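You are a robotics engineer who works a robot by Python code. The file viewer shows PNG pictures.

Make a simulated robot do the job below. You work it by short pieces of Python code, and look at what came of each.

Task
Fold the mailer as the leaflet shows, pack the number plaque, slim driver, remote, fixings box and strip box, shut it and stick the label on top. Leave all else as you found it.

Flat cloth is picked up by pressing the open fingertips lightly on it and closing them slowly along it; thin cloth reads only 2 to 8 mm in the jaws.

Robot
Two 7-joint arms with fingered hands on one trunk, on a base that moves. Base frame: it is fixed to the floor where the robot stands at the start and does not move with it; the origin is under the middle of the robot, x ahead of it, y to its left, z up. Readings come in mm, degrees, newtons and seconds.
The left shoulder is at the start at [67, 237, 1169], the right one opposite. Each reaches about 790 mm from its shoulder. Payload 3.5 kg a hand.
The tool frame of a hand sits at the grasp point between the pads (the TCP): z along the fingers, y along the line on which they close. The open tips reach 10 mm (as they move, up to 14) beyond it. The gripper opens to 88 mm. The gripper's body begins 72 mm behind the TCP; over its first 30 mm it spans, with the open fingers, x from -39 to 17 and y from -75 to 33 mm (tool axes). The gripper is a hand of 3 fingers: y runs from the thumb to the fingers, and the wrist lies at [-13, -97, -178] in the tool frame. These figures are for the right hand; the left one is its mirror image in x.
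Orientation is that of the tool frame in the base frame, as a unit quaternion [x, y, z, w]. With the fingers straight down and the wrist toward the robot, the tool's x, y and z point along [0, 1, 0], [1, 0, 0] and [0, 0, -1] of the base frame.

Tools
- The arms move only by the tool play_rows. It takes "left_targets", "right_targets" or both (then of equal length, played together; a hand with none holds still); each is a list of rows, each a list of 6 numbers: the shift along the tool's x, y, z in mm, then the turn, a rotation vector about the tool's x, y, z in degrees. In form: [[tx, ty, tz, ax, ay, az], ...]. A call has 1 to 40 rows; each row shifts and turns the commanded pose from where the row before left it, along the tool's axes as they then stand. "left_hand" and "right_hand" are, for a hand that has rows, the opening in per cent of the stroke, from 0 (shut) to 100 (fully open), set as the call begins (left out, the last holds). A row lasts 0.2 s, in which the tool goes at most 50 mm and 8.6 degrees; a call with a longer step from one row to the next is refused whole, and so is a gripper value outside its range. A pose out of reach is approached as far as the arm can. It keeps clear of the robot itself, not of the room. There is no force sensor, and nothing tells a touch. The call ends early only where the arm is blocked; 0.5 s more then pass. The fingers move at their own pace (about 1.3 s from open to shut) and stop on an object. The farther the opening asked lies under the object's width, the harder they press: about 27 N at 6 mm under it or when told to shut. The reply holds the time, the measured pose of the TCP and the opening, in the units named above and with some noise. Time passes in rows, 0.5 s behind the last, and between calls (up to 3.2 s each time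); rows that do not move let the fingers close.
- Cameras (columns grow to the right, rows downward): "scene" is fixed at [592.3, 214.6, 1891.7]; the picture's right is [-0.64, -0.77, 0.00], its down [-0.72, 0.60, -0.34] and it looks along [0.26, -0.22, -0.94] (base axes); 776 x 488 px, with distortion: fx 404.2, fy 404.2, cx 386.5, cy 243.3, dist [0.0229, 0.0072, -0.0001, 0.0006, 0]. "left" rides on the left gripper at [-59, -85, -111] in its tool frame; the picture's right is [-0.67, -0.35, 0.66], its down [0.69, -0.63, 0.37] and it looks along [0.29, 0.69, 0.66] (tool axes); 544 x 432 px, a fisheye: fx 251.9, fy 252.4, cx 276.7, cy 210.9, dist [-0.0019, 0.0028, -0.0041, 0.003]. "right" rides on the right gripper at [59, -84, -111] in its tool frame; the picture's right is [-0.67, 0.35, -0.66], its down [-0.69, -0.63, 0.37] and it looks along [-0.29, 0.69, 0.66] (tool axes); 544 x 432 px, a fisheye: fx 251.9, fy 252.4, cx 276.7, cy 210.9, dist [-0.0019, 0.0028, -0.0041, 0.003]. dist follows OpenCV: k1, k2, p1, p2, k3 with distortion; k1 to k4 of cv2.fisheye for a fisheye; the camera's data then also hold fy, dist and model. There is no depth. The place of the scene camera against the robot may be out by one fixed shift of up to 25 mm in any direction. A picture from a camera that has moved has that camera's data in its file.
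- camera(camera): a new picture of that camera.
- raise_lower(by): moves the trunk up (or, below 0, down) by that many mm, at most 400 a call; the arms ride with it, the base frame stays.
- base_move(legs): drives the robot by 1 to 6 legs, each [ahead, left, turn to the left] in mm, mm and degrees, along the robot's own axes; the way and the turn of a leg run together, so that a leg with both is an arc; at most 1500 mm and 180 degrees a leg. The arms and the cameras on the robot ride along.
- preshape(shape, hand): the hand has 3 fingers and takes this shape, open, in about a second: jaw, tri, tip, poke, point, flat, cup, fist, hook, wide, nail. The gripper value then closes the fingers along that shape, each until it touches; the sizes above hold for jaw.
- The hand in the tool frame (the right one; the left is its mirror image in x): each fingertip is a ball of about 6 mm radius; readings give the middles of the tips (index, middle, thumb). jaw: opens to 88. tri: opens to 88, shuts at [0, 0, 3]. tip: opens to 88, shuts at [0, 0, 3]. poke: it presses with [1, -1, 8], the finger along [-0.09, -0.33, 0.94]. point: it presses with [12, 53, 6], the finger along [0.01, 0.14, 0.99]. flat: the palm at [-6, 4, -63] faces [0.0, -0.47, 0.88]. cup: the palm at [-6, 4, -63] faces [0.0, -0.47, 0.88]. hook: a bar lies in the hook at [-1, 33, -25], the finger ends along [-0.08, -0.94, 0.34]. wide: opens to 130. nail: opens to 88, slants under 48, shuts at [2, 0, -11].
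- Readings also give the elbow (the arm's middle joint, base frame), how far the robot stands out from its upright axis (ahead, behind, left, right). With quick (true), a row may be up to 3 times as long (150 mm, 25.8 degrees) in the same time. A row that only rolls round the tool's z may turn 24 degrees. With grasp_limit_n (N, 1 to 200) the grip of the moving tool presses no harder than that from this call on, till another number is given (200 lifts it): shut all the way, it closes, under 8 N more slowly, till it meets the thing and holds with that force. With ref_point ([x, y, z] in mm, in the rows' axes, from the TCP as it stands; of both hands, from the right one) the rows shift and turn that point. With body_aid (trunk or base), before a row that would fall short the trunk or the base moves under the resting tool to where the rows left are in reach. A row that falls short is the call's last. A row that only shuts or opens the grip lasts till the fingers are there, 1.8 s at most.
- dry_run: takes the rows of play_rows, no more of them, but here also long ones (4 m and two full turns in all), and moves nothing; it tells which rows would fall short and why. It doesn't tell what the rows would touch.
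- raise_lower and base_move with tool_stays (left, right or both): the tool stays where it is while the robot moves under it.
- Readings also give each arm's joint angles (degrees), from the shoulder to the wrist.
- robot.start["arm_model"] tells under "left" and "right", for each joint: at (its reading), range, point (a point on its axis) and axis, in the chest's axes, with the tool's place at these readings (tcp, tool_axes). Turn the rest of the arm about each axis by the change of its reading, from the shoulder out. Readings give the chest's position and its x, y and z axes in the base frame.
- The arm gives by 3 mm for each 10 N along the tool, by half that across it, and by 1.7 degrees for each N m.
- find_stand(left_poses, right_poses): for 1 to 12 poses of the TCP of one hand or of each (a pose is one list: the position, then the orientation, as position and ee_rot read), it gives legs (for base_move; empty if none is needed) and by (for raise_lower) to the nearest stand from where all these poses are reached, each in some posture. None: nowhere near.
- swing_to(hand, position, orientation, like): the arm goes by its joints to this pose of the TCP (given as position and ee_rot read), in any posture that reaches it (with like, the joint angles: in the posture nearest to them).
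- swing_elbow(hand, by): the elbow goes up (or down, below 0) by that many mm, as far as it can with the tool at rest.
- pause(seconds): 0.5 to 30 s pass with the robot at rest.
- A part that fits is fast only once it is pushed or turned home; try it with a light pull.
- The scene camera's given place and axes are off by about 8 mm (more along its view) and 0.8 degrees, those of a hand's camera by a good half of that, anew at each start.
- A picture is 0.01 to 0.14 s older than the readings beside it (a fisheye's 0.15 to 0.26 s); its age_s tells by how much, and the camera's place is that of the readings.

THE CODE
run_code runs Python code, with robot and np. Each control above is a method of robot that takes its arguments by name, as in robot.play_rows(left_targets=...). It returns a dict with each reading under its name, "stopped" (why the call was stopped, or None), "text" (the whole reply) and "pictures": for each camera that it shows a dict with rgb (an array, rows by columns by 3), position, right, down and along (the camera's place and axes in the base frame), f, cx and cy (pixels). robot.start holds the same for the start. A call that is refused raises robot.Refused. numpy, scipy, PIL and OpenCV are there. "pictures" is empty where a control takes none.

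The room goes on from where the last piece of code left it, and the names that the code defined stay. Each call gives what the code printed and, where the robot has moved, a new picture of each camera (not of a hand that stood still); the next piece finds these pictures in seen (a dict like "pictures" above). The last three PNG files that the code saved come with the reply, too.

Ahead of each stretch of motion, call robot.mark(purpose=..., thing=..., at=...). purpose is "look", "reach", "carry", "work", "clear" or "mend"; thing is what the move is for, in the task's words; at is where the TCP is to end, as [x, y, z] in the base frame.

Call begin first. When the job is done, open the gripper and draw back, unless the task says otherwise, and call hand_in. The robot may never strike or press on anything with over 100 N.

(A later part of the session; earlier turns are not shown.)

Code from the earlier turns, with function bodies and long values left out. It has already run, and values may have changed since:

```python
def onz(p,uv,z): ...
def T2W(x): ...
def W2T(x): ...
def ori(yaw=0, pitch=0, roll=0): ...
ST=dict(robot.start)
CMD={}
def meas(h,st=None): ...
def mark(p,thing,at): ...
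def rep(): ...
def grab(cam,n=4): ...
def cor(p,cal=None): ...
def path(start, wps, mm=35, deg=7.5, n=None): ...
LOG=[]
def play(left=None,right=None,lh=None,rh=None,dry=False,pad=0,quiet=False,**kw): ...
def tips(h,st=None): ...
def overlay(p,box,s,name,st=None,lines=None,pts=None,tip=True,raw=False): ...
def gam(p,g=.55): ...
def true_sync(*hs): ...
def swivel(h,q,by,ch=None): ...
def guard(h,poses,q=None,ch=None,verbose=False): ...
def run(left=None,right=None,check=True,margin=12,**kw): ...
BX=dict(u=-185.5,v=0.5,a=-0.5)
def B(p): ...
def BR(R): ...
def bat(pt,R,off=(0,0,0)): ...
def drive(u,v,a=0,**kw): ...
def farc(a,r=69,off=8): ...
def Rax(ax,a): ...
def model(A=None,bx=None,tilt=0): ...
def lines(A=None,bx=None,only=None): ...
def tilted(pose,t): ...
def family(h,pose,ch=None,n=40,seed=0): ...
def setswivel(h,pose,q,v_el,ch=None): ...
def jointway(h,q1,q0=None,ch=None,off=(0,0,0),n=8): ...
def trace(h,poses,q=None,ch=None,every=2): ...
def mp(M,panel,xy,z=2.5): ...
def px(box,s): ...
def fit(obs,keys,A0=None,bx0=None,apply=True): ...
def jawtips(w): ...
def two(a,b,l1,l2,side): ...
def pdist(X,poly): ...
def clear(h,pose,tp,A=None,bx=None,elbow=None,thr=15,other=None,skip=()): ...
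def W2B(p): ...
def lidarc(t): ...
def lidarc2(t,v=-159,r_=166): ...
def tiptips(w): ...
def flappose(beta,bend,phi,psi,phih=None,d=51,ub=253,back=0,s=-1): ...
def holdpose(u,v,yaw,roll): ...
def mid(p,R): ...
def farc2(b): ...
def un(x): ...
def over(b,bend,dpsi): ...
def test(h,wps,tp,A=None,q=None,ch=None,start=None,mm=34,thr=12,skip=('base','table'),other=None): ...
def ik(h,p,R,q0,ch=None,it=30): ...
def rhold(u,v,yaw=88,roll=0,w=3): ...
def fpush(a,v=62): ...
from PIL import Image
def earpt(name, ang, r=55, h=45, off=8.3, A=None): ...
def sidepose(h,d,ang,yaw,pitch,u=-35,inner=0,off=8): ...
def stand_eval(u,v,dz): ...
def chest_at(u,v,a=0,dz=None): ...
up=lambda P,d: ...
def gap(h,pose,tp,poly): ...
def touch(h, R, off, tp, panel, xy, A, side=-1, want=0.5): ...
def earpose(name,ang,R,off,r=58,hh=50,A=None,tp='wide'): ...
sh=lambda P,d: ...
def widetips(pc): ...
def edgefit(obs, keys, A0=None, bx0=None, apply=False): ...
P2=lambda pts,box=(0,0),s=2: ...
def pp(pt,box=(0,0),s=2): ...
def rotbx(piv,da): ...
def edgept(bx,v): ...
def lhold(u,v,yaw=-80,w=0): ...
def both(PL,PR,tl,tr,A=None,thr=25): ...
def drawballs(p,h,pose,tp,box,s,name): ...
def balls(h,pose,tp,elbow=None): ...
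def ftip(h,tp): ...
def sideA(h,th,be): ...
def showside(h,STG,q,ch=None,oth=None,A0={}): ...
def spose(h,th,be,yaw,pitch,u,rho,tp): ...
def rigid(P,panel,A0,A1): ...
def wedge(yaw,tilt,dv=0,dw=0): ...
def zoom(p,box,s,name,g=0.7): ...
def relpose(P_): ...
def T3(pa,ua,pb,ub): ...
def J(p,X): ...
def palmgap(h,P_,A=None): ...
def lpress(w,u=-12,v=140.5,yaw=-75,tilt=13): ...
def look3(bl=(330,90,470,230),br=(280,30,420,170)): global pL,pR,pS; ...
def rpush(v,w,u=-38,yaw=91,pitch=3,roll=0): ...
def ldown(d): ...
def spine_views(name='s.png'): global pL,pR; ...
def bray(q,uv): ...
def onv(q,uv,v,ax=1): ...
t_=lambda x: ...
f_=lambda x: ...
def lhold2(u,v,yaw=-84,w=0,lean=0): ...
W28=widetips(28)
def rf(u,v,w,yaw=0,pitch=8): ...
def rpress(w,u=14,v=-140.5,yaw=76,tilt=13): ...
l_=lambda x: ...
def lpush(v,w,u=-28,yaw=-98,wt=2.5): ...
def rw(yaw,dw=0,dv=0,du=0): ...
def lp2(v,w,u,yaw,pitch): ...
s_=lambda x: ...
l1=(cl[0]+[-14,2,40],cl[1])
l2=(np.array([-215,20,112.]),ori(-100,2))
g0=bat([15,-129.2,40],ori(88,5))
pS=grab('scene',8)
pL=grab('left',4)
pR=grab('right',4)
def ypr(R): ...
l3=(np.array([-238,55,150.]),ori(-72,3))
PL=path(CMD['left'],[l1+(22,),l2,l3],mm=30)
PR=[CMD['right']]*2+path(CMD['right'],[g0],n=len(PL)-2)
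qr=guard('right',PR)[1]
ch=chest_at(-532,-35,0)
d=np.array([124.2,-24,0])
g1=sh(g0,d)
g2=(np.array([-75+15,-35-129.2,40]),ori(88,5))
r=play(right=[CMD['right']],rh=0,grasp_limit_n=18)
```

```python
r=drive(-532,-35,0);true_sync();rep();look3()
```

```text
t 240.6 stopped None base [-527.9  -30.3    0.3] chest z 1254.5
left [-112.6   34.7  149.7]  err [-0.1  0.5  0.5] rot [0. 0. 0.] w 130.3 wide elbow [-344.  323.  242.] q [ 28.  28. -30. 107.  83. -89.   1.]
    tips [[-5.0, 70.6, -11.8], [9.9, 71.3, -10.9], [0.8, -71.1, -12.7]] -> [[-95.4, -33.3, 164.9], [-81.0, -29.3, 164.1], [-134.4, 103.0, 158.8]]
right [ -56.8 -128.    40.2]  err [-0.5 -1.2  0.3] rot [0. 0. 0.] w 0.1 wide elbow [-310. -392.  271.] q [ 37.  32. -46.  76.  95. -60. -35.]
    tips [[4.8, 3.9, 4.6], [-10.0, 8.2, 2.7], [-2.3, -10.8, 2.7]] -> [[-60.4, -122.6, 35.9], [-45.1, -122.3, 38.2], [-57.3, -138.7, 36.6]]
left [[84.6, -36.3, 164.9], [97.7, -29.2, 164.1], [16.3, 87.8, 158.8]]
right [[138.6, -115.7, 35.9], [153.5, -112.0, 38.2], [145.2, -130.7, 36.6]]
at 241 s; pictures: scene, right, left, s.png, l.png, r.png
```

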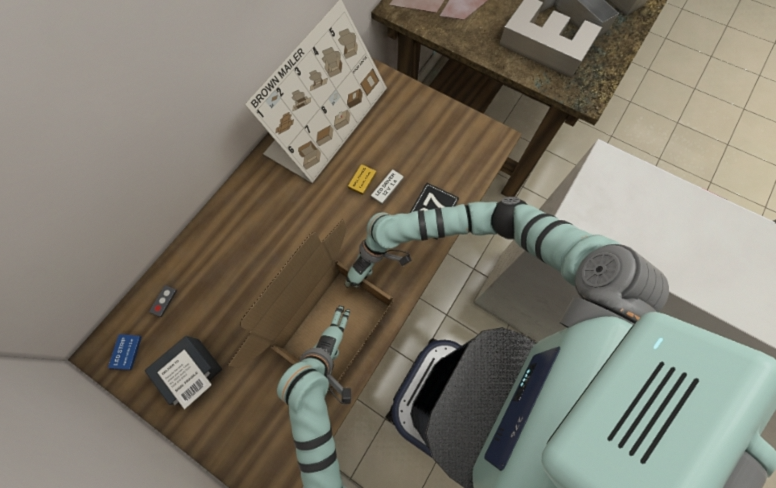

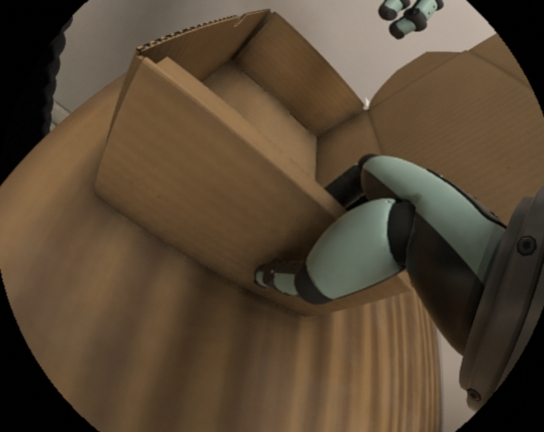

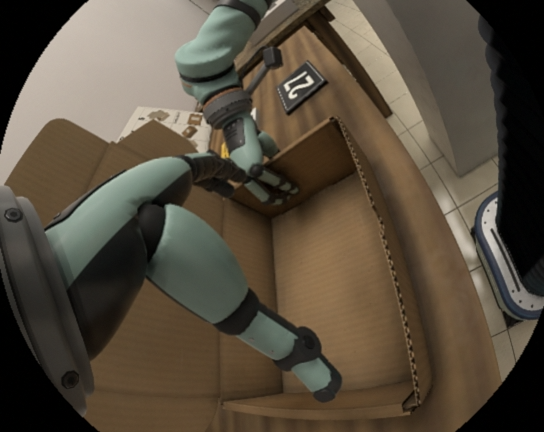

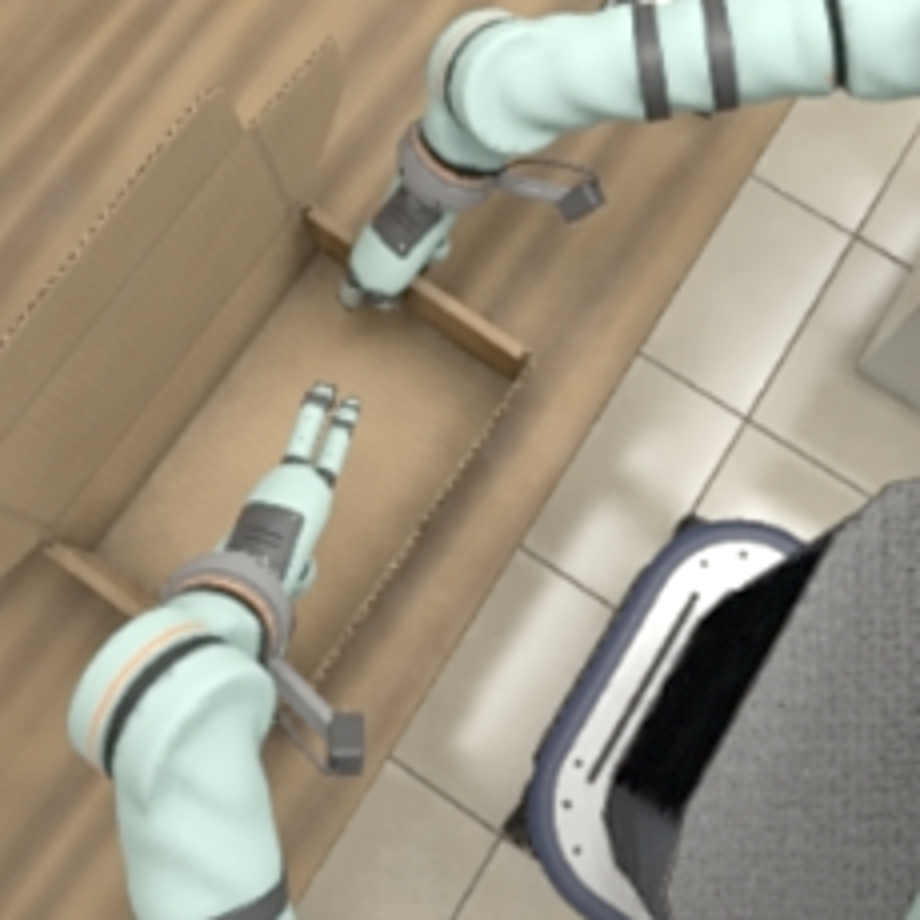

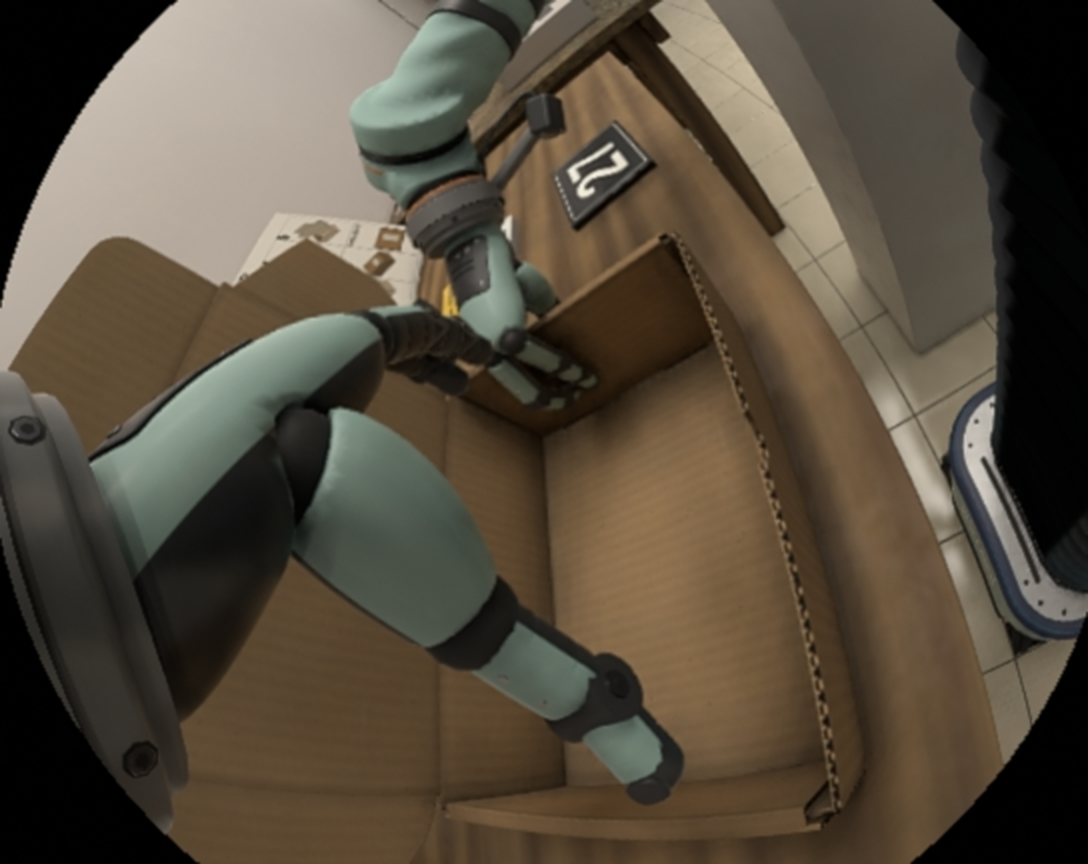

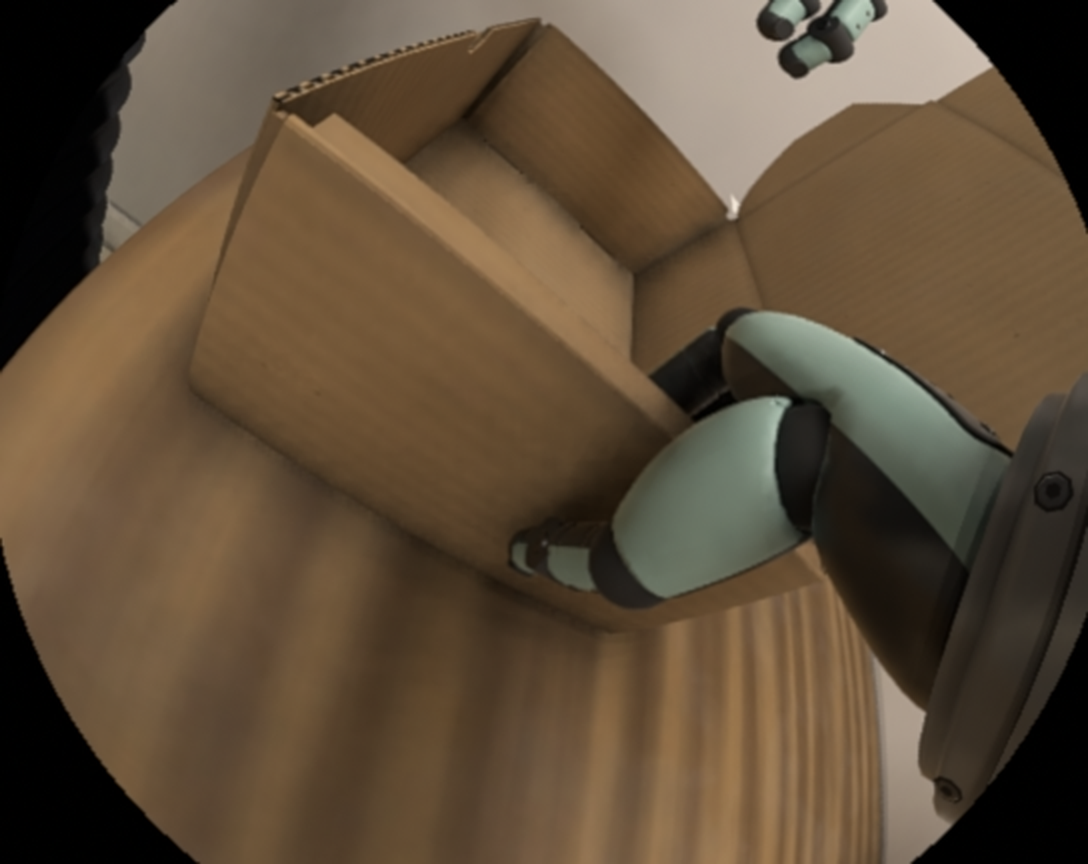

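```python
BX.update(u=-72,v=1,a=0)
S=lambda x,y:pp((x,y),(260,210),4)
Lp=lambda x,y:pp((x,y),(0,0),2)
obs=[(pS,'front',(-174,-129.5),S(528,360)),(pL,'front',(-174,-129.5),Lp(677,236)),(pL,'front',(-174,129.5),Lp(836,812)),(pL,'base',(85,-123.5),Lp(544,436)),
 (pL,'back',(174.5,122),Lp(443,806)),(pR,'front',(-174,129.5),Lp(538,20)),(pR,'base',(85,123.5),Lp(634,273)),(pR,'base',(-85,123.5),Lp(467,122)),(pS,'lid',(343.5,-122),S(246,130)),(pL,'lid',(343.5,-122),Lp(234,285))]
fit(obs,['u','v','a','lid'])
M=model();L=[M[k] for k in('base','front','back','lid','tuck','ll','lr')]
overlay(pL,(0,0,544,432),2,'l.png',lines=L);overlay(pS,(200,190,450,420),4,'s.png',lines=L)
```

```text
{'u': -64.2, 'v': 2.1, 'a': -1.9, 'lid': 2.6} res [-0.1  0.5 -1.7 -0.8  2.5  1.9 -0.6  4.9 -0.1 -2.2  1.8  0.2 -0.2  4.  -4.4 -0.1  0.1 -1.1 -6.9 -1. ]
at 241 s; pictures: l.png, s.png
```

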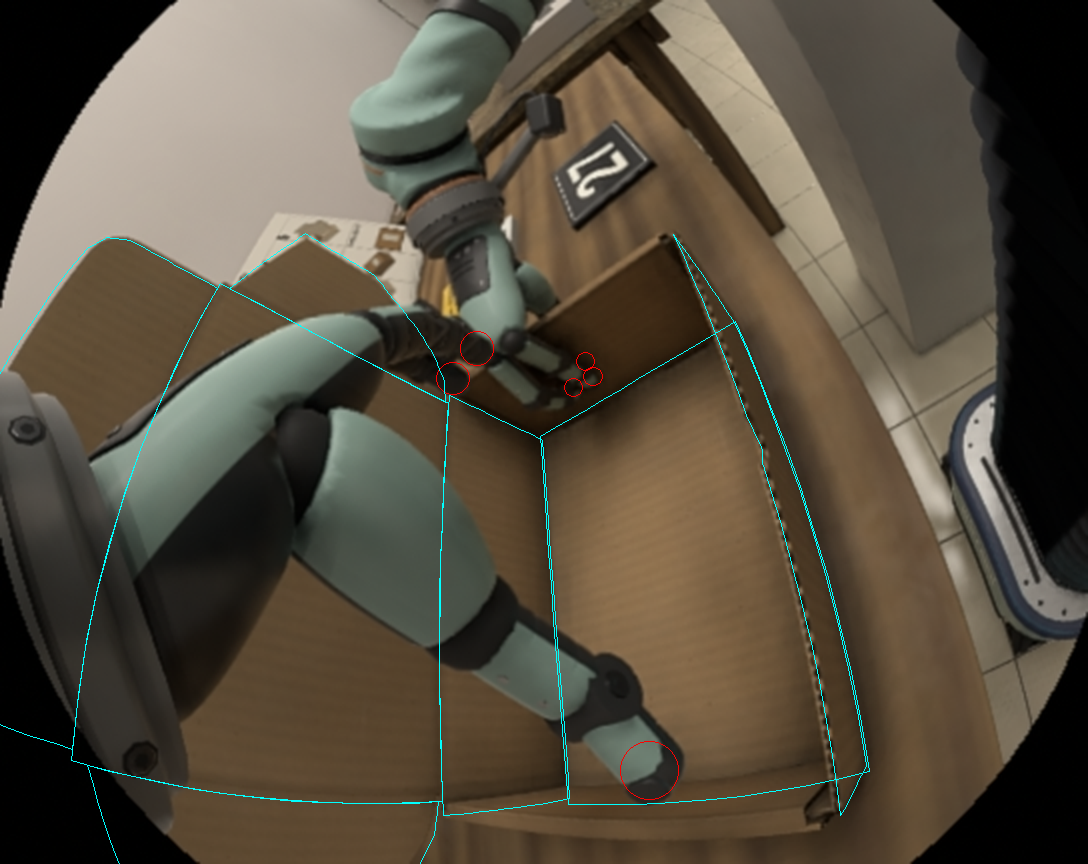

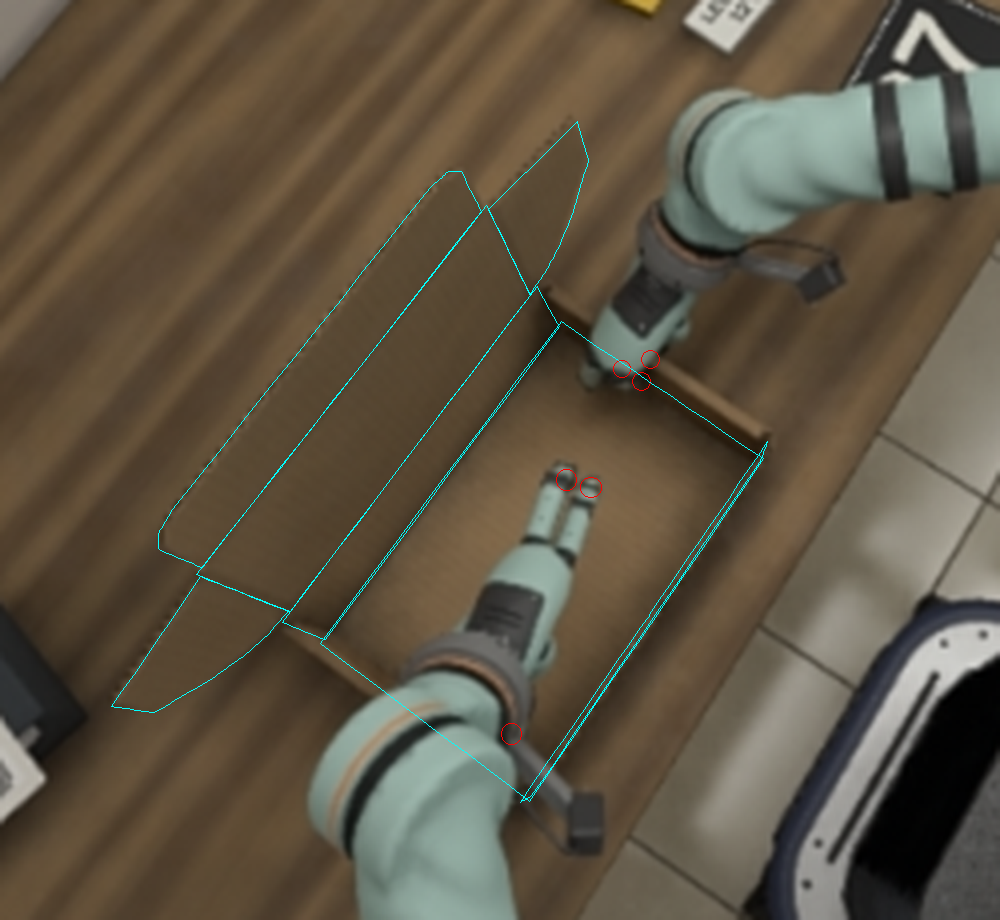

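```python
print({k:v for k,v in ST.items() if 'stand' in k or 'out' in k or 'chest' in k})
g2=(np.array([-57,-186,40.]),ori(87,5))
PR=path(CMD['right'],[g2],mm=14);guard('right',PR);play(right=PR,dry=True)
print(clear('left',CMD['left'],'wide',bx=dict(u=-64,v=-56,a=0,t=0),elbow=W2T(ST['left_elbow']),thr=60))
zoom(pS,(330,150,480,260),8,'s.png')
```

```text
{'stands out': [513.0, 255.0, 426.0, 440.0], 'chest position': [369.1, 50.1, 1254.5], 'chest axes': [[0.9491, 0.3114, -0.047], [-0.3117, 0.9502, 0.0004], [0.0448, 0.0143, 0.9989]], "left joints allow a turn about the tool's z of": [240.0, -90.0], "right joints allow a turn about the tool's z of": [110.0, -70.0], 'left hand out of reach, approached as far as the arm can': 'row 1'}
right clear {'block': 107, 'wall': 623, 'table': 219, 'lim': 52} e 0.000 end q [ 38.  35. -42.  68. 112. -72. -54.] elbow [-306. -405.  283.] wrist [ -50. -298.  209.]
dry 5 rows ok
{}
at 241 s; pictures: scene, s.png
```

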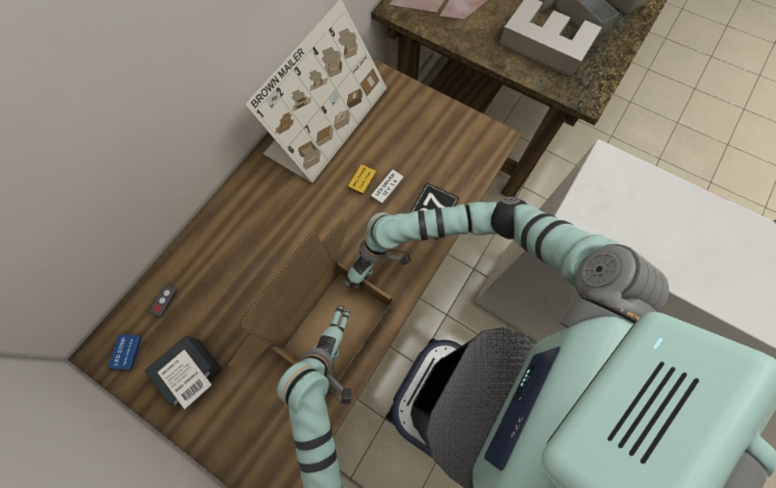

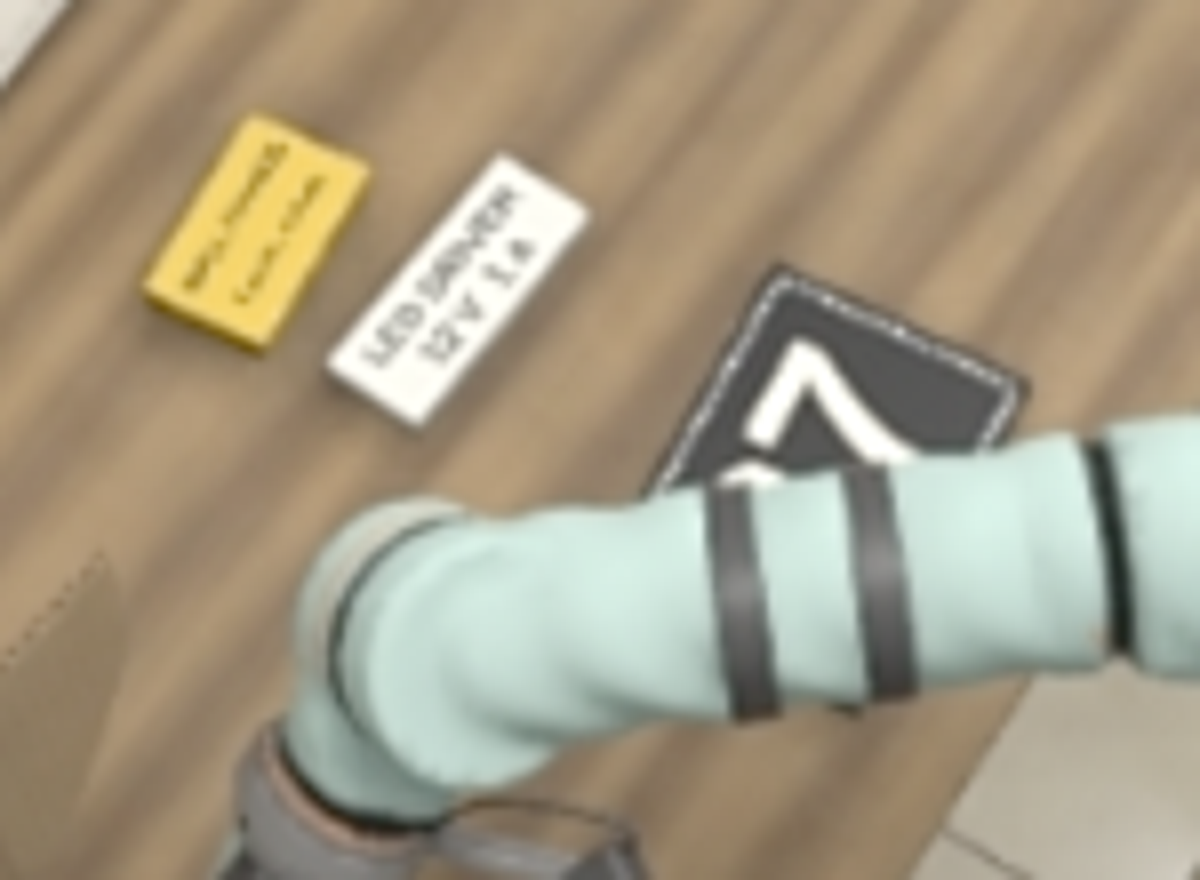

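```python
mark('carry','mailer',g2[0])
r=run(right=PR)
mark('clear','mailer',g2[0])
r=play(right=[CMD['right']],rh=30)
look3()
```

```text
right clear {'block': 107, 'wall': 623, 'table': 219, 'lim': 52} e 0.000 end q [ 38.  35. -42.  68. 112. -72. -54.] elbow [-306. -405.  283.] wrist [ -50. -298.  209.]
dry 5 rows ok
t 242.0 stopped None base [-528.1  -30.3    0.3] chest z 1253.6
left [-115.6   34.8  149.2]  err [-3.1  0.5  0. ] rot [ 0.  -0.2  0. ] w 130.3 wide elbow [-347.  324.  241.] q [ 28.  28. -30. 107.  83. -89.   1.]
    tips [[-5.0, 70.6, -11.8], [9.9, 71.3, -10.9], [0.8, -71.1, -12.7]] -> [[-98.5, -33.2, 164.5], [-84.1, -29.2, 163.7], [-137.4, 103.0, 158.3]]
right [ -57.9 -187.7   39.1]  err [-0.9 -1.7 -0.9] rot [ 0.1  0.  -0.1] w 0.3 wide elbow [-310. -410.  284.] q [ 37.  36. -42.  69. 111. -72. -54.]
    tips [[4.9, 4.5, 3.9], [-10.3, 5.4, 2.6], [-0.1, -11.2, 3.6]] -> [[-62.5, -182.6, 35.6], [-47.3, -182.6, 37.0], [-58.4, -198.5, 34.5]]
t 243.5 stopped None base [-528.1  -30.2    0.3] chest z 1253.6
left [-115.7   34.9  149.2]  err [-3.2  0.6  0. ] rot [ 0.  -0.2  0. ] w 130.3 wide elbow [-347.  324.  241.] q [ 28.  28. -30. 107.  83. -89.   1.]
    tips [[-5.0, 70.6, -11.8], [9.9, 71.3, -10.9], [0.8, -71.1, -12.7]] -> [[-98.5, -33.1, 164.5], [-84.2, -29.1, 163.7], [-137.5, 103.1, 158.3]]
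right [ -57.9 -187.1   39.4]  err [-0.9 -1.1 -0.6] rot [ 0.1  0.  -0.1] w 37.7 wide elbow [-308. -408.  284.] q [ 37.  36. -42.  69. 111. -72. -53.]
    tips [[4.2, 24.9, 4.1], [-9.3, 25.2, 2.6], [0.0, -27.3, 1.8]] -> [[-60.8, -161.8, 37.5], [-47.3, -162.3, 39.0], [-59.4, -214.1, 35.2]]
left [[-33.2, -36.3, 164.5], [-18.9, -31.9, 163.7], [-76.6, 98.6, 158.3]]
right [[8.8, -163.7, 37.5], [22.3, -163.8, 39.0], [11.9, -216.0, 35.2]]
at 244 s; pictures: scene, right, s.png, l.png, r.png
```

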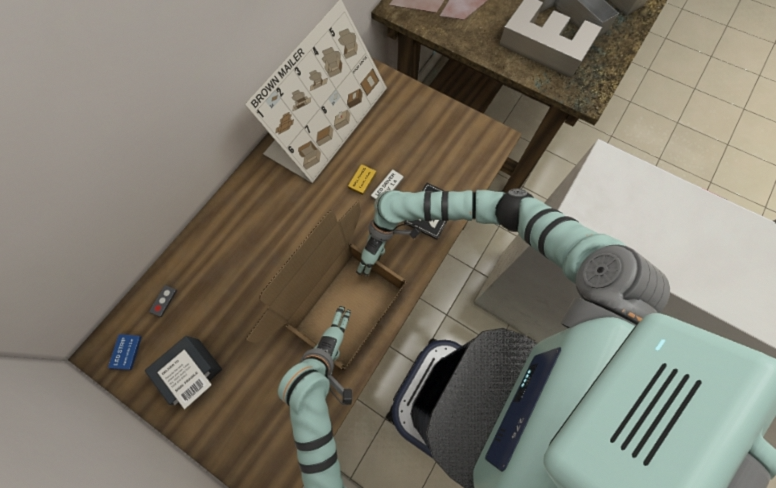

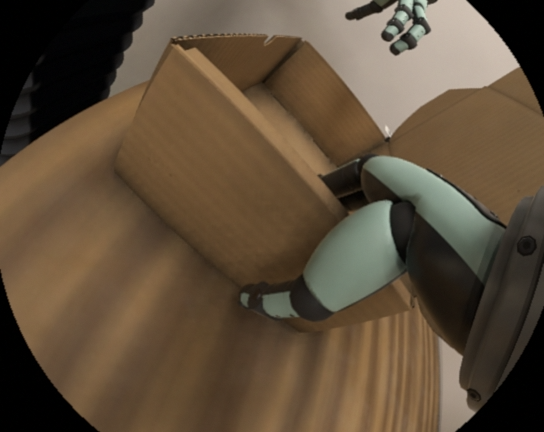

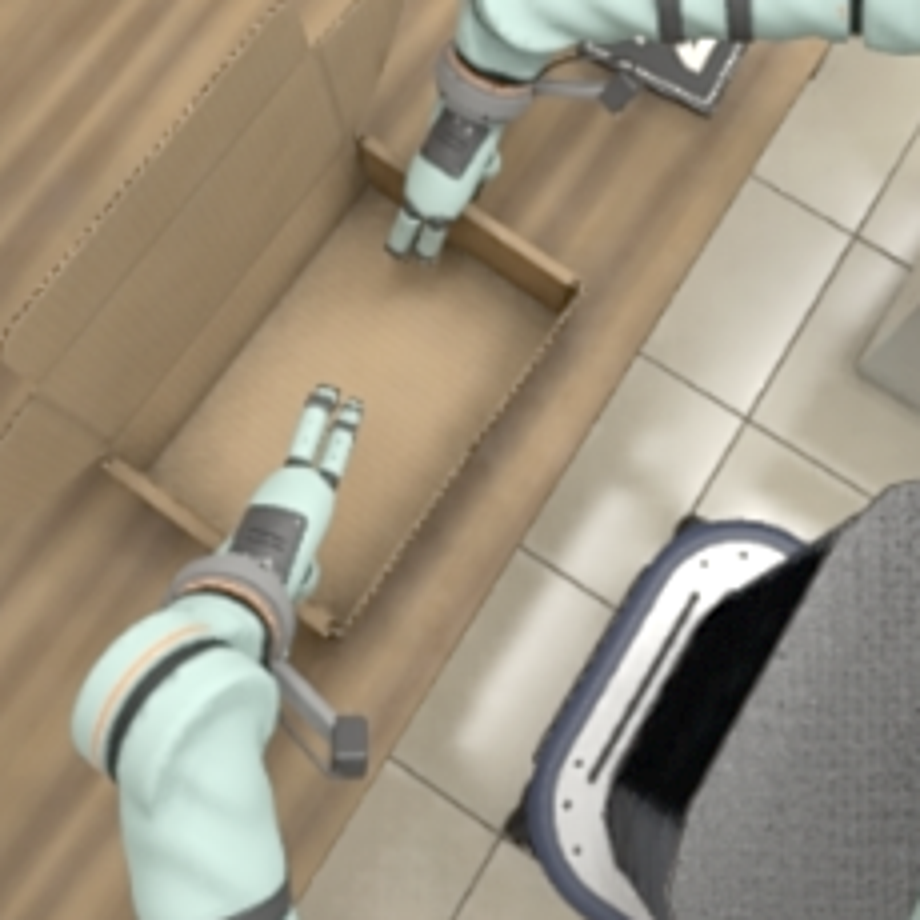

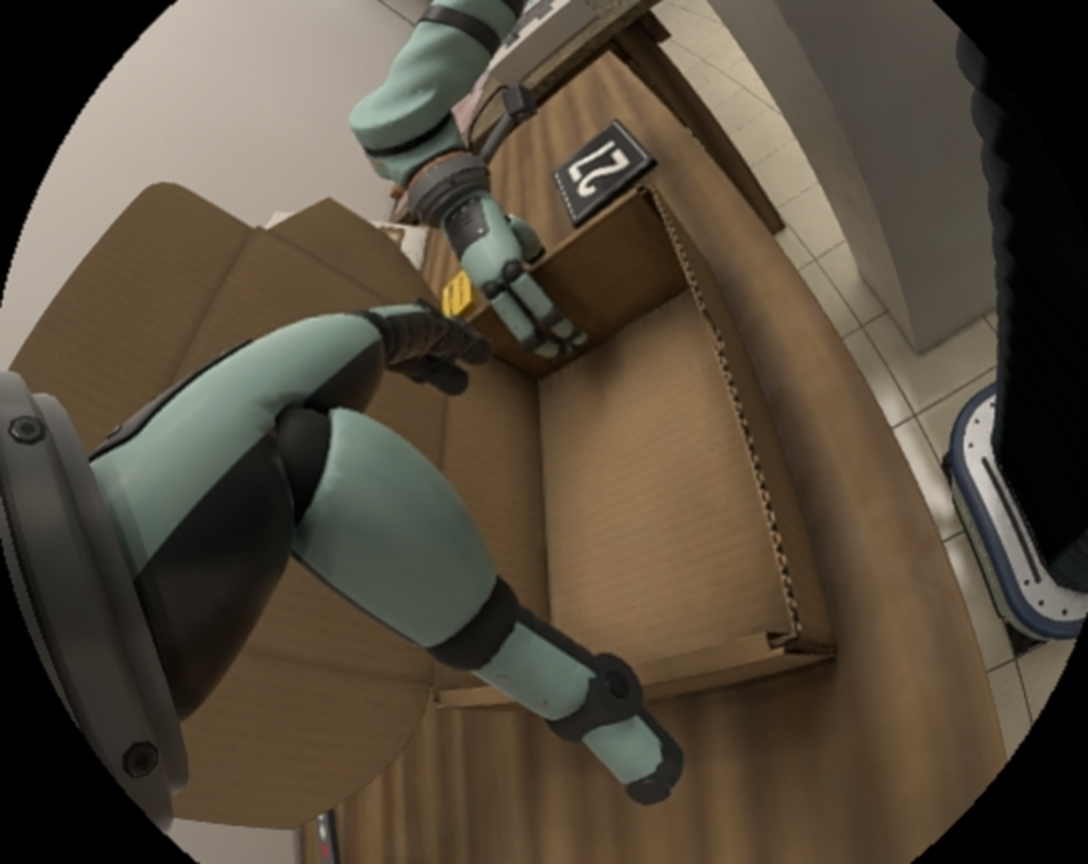

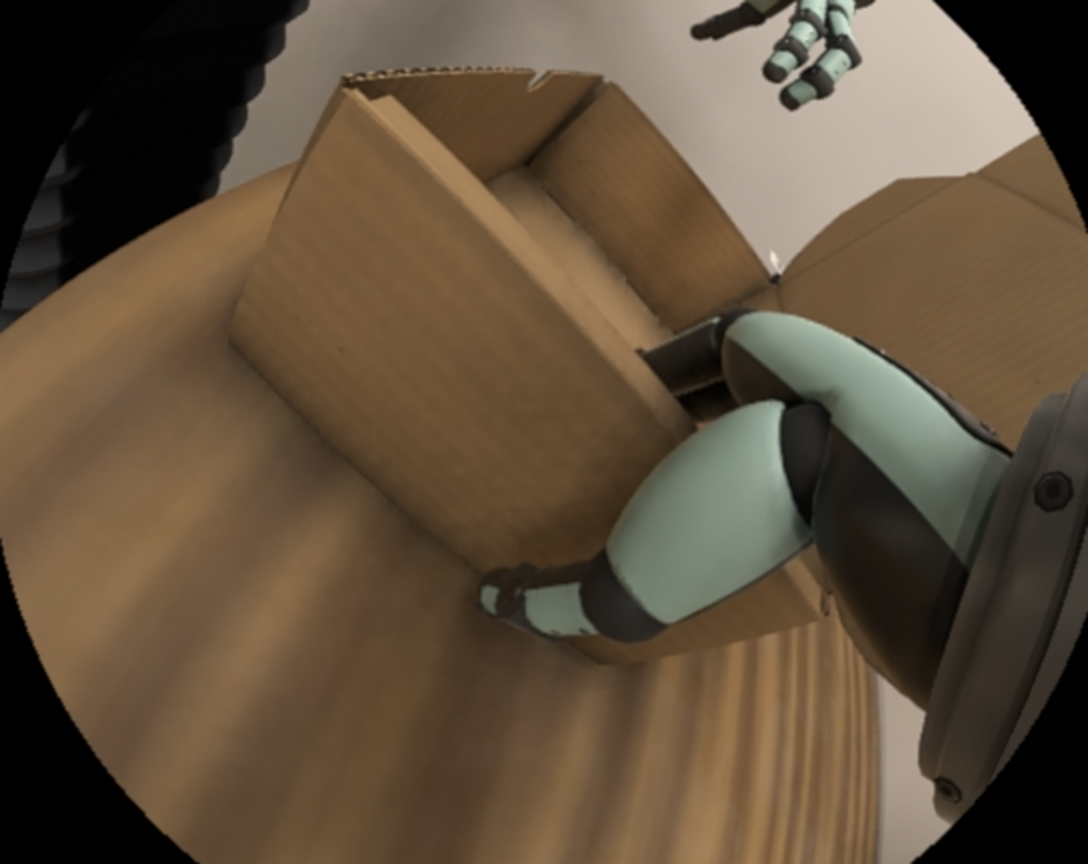

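```python
BX.update(u=-64,v=-58,a=-1)
obs=[(pS,'front',(-174,-129.5),S(579,288)),(pS,'front',(-174,129.5),S(339,635)),(pL,'front',(-174,-129.5),Lp(653,191)),(pL,'front',(-174,129.5),Lp(796,640)),(pL,'base',(85,-123.5),Lp(538,379)),
 (pL,'back',(174.5,122),Lp(433,688)),(pR,'front',(-174,129.5),Lp(602,75)),(pR,'base',(-85,123.5),Lp(527,165)),(pS,'lid',(343.5,-122),S(310,52)),(pL,'lid',(343.5,-122),Lp(264,229))]
fit(obs,['u','v','a','lid'])
for i in range(-6,0): print(i,LOG[i]['clock'],list(LOG[i]['pictures']))
ps=[l for l in LOG if abs(l['clock']-237.3)<.2][0]['pictures']['scene'];ps['cam']='scene'
zoom(ps,(395,170,470,245),12,'s.png');zoom(pL,(265,50,340,125),12,'l.png')
```

```text
{'u': -65.2, 'v': -55.7, 'a': -2.7, 'lid': 2.4} res [-0.2  0.8 -1.2  0.2 -1.1 -2.9  0.4 -0.1  0.9  3.5  1.9  0.1  2.9  1.9 -1.9  1.1  0.2 -1.8 -3.3 -1.3]
-6 232.9 []
-5 234.7 []
-4 237.3 []
-3 238.8 []
-2 242.0 []
-1 243.5 []
Traceback (most recent call last):
  File "code213", line 6, in <module>
    ps=[l for l in LOG if abs(l['clock']-237.3)<.2][0]['pictures']['scene'];ps['cam']='scene'
       ~~~~~~~~~~~~~~~~~~~~~~~~~~~~~~~~~~~~~~~~~~~~~~~~~~~~~~~~~~~^^^^^^^^^
KeyError: 'scene'
at 244 s; pictures: none, as the robot has not moved
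```

```python
cs=[pp(x) for x in[(858,366),(917,396),(874,477),(809,448)]]
for z in(0,6,10): 
    X=np.array([W2T(x) for x in onz(cor(pS),cs,T2W([0,0,z])[2])]);print(z,X.round(1)[:,:2].tolist(),X.mean(0).round(1),np.linalg.norm(X-np.roll(X,1,0),axis=1).round(1))
zoom(pL,(265,50,340,125),12,'l.png')
```

```text
0 [[-52.7, -507.4], [-153.4, -511.2], [-164.2, -364.2], [-60.5, -352.3]] [-107.7 -433.8    0. ] [155.3 100.8 147.5 104.3]
6 [[-53.9, -504.4], [-154.0, -508.1], [-164.7, -361.9], [-61.6, -350.1]] [-108.6 -431.1    6. ] [154.4 100.2 146.7 103.8]
10 [[-54.6, -502.3], [-154.4, -506.1], [-165.1, -360.4], [-62.4, -348.7]] [-109.1 -429.4   10. ] [153.9  99.9 146.1 103.4]
at 244 s; pictures: l.png
```

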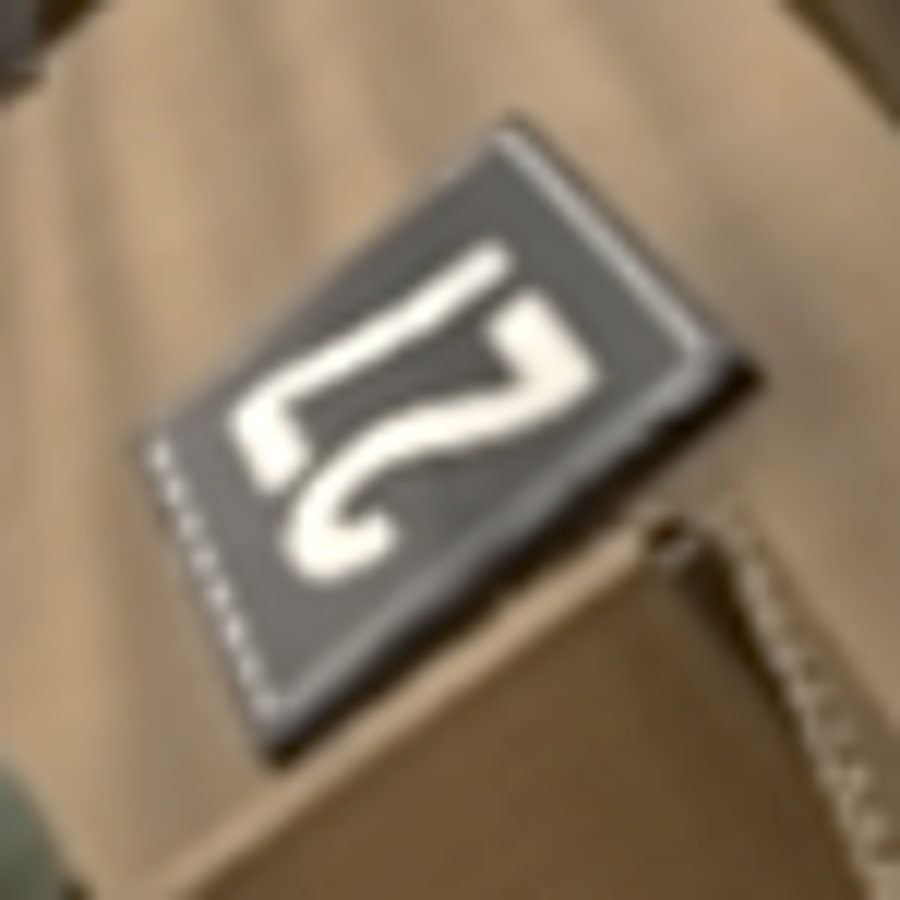

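```python
PQ=np.array([-109,-429.]);aq=3.5
a1=up(CMD['right'],62);a2=(np.array([-72,-225,128.]),ori(72,4));a3=(np.array([-105,-400,110.]),ori(12,0));a4=(np.array([*PQ,62.]),ori(aq));a5=(np.array([*PQ,3.]),ori(aq))
P1=path(CMD['right'],[a1,a2,a3,a4],mm=38,deg=8.2)
print(len(P1));q=trace('right',P1,every=1);trace('right',path(a4,[a5]),q=q,every=1)
for p_ in P1[:6]: print(clear('right',p_,widetips(45),thr=10,skip=('base','table')))
play(right=P1+path(a4,[a5]),dry=True)
```

```text
13
   0 [ -57. -186.   76.] q [ 39.  39. -42.  74. 113. -74. -48.] el [-306. -420.  296.] wr [ -50. -298.  245.] e 0.000
   1 [ -59. -191.  106.] q [ 39.  43. -41.  81. 113. -74. -42.] el [-309. -437.  308.] wr [ -56. -304.  275.] e 0.000
   2 [ -67. -212.  119.] q [ 36.  48. -40.  89. 109. -69. -33.] el [-328. -463.  316.] wr [ -79. -322.  289.] e 0.000
   3 [ -73. -232.  127.] q [ 33.  53. -39.  95. 104. -65. -25.] el [-346. -484.  325.] wr [ -99. -339.  298.] e 0.000
   4 [ -78. -255.  125.] q [ 29.  56. -38.  98.  99. -60. -19.] el [-364. -498.  329.] wr [-116. -356.  297.] e 0.000
   5 [ -82. -278.  123.] q [ 26.  59. -36. 100.  94. -56. -12.] el [-381. -511.  335.] wr [-133. -371.  295.] e 0.000
   6 [ -86. -300.  120.] q [ 23.  62. -35. 103.  88. -53.  -4.] el [-397. -521.  341.] wr [-148. -385.  294.] e 0.000
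   7 [ -90. -323.  118.] q [ 19.  64. -34. 104.  82. -51.   5.] el [-411. -529.  346.] wr [-161. -398.  293.] e 0.000
   8 [ -95. -345.  116.] q [ 16.  66. -32. 106.  75. -49.  15.] el [-425. -535.  350.] wr [-174. -409.  291.] e 0.000
   9 [ -99. -368.  113.] q [ 13.  67. -29. 107.  70. -50.  24.] el [-438. -540.  353.] wr [-185. -419.  290.] e 0.000
   10 [-103. -390.  111.] q [ 10.  68. -27. 107.  64. -51.  33.] el [-449. -543.  354.] wr [-194. -429.  288.] e 0.000
   11 [-106. -410.   93.] q [  7.  66. -25. 105.  59. -51.  39.] el [-459. -540.  343.] wr [-200. -438.  270.] e 0.000
   12 [-109. -429.   62.] q [  5.  62. -25. 100.  53. -49.  41.] el [-466. -531.  325.] wr [-205. -448.  240.] e 0.000
   0 [-109. -429.   32.] q [  5.  59. -27.  96.  50. -45.  39.] el [-465. -521.  309.] wr [-205. -448.  210.] e 0.000
   1 [-109. -429.    3.] q [  6.  55. -28.  90.  48. -41.  36.] el [-462. -510.  294.] wr [-205. -448.  181.] e 0.000
{}
{}
{}
{}
{}
{}
dry 15 rows ok
at 244 s; pictures: scene
```

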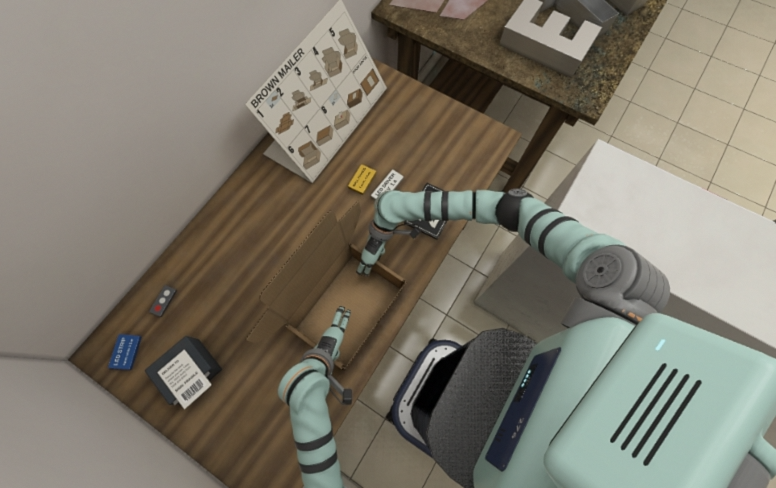

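```python
mark('reach','number plaque',a5[0])
r=run(right=P1,rh=100)
pS=grab('scene',6);pR=grab('right',8)
Image.fromarray(pR['rgb']).resize((1088,864),Image.LANCZOS).save('r.png')
```

```text
right clear {'block': 104, 'wall': 671, 'table': 240, 'lim': 36} e 0.000 end q [  5.  62. -25. 100.  53. -49.  41.] elbow [-466. -531.  325.] wrist [-205. -448.  240.]
dry 13 rows ok
t 246.7 stopped None base [-528.1  -30.3    0.3] chest z 1253.9
left [-115.7   34.5  149.3]  err [-3.2  0.2  0.1] rot [ 0.  -0.2  0. ] w 130.3 wide elbow [-347.  324.  241.] q [ 28.  28. -30. 107.  83. -89.   1.]
    tips [[-5.0, 70.6, -11.8], [9.9, 71.3, -10.9], [0.8, -71.1, -12.7]] -> [[-98.6, -33.5, 164.6], [-84.2, -29.5, 163.8], [-137.5, 102.7, 158.4]]
right [-112.9 -429.7   63.2]  err [-3.9 -0.7  1.2] rot [-0.1 -0.2 -0. ] w 129.7 wide elbow [-473. -533.  325.] q [  3.  62. -23. 102.  52. -49.  42.]
    tips [[5.7, 70.6, -12.1], [-8.3, 71.4, -10.8], [0.1, -71.6, -13.0]] -> [[-42.8, -419.8, 75.5], [-41.2, -433.7, 74.3], [-184.4, -433.9, 75.9]]
at 247 s; pictures: scene, right, r.png
```

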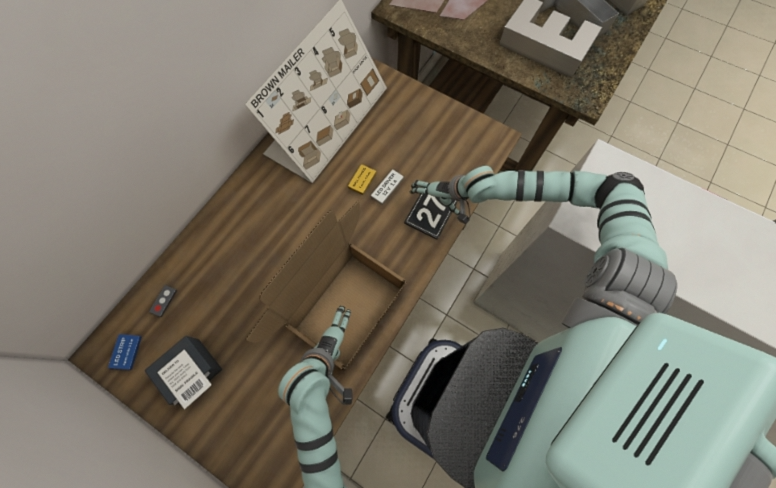

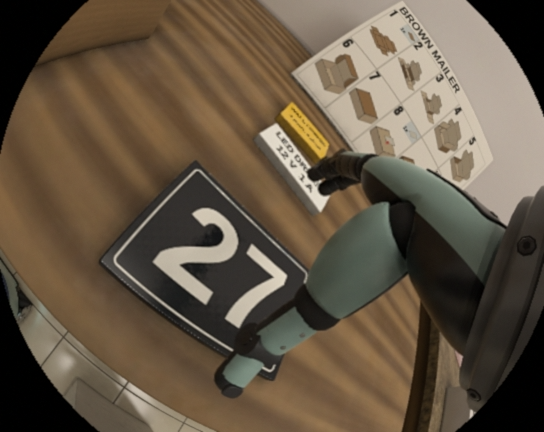

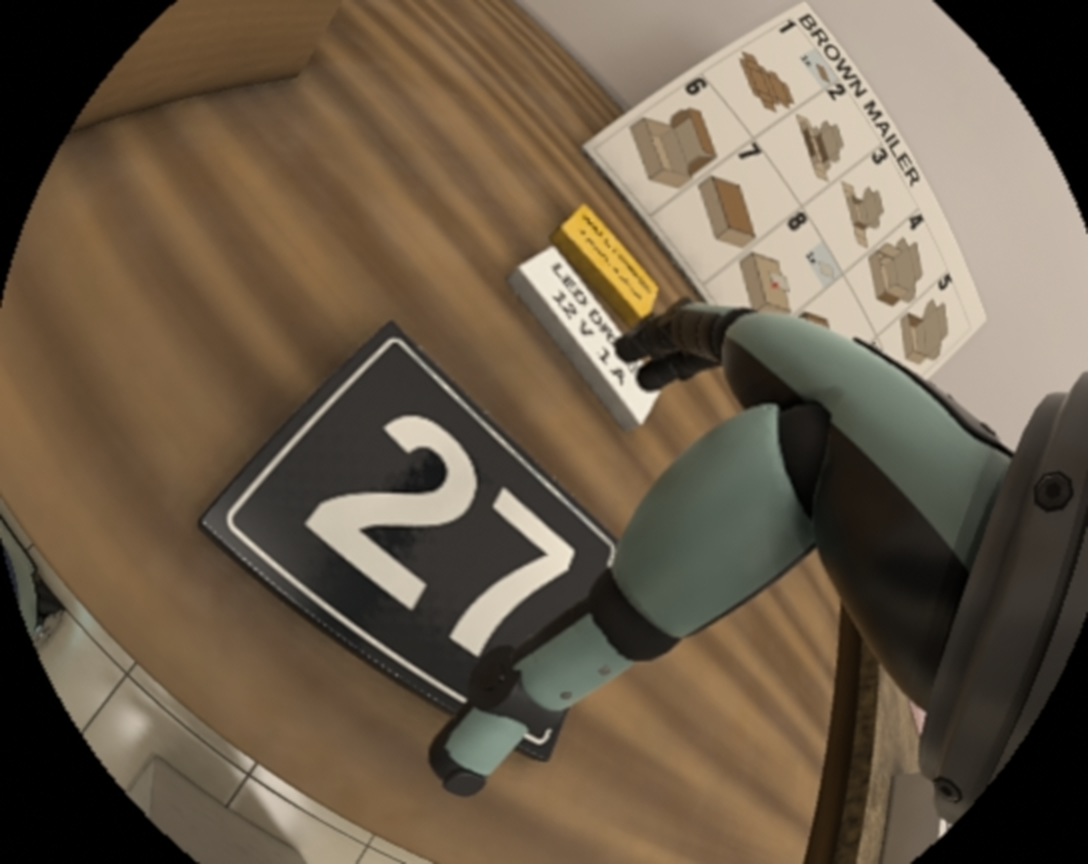

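```python
true_sync()
zoom(pR,(90,150,320,390),4.5,'a.png',g=.55);zoom(pR,(245,95,345,220),9,'b.png');zoom(pS,(340,155,460,245),10,'c.png')
```

```text
at 247 s; pictures: a.png, b.png, c.png
```

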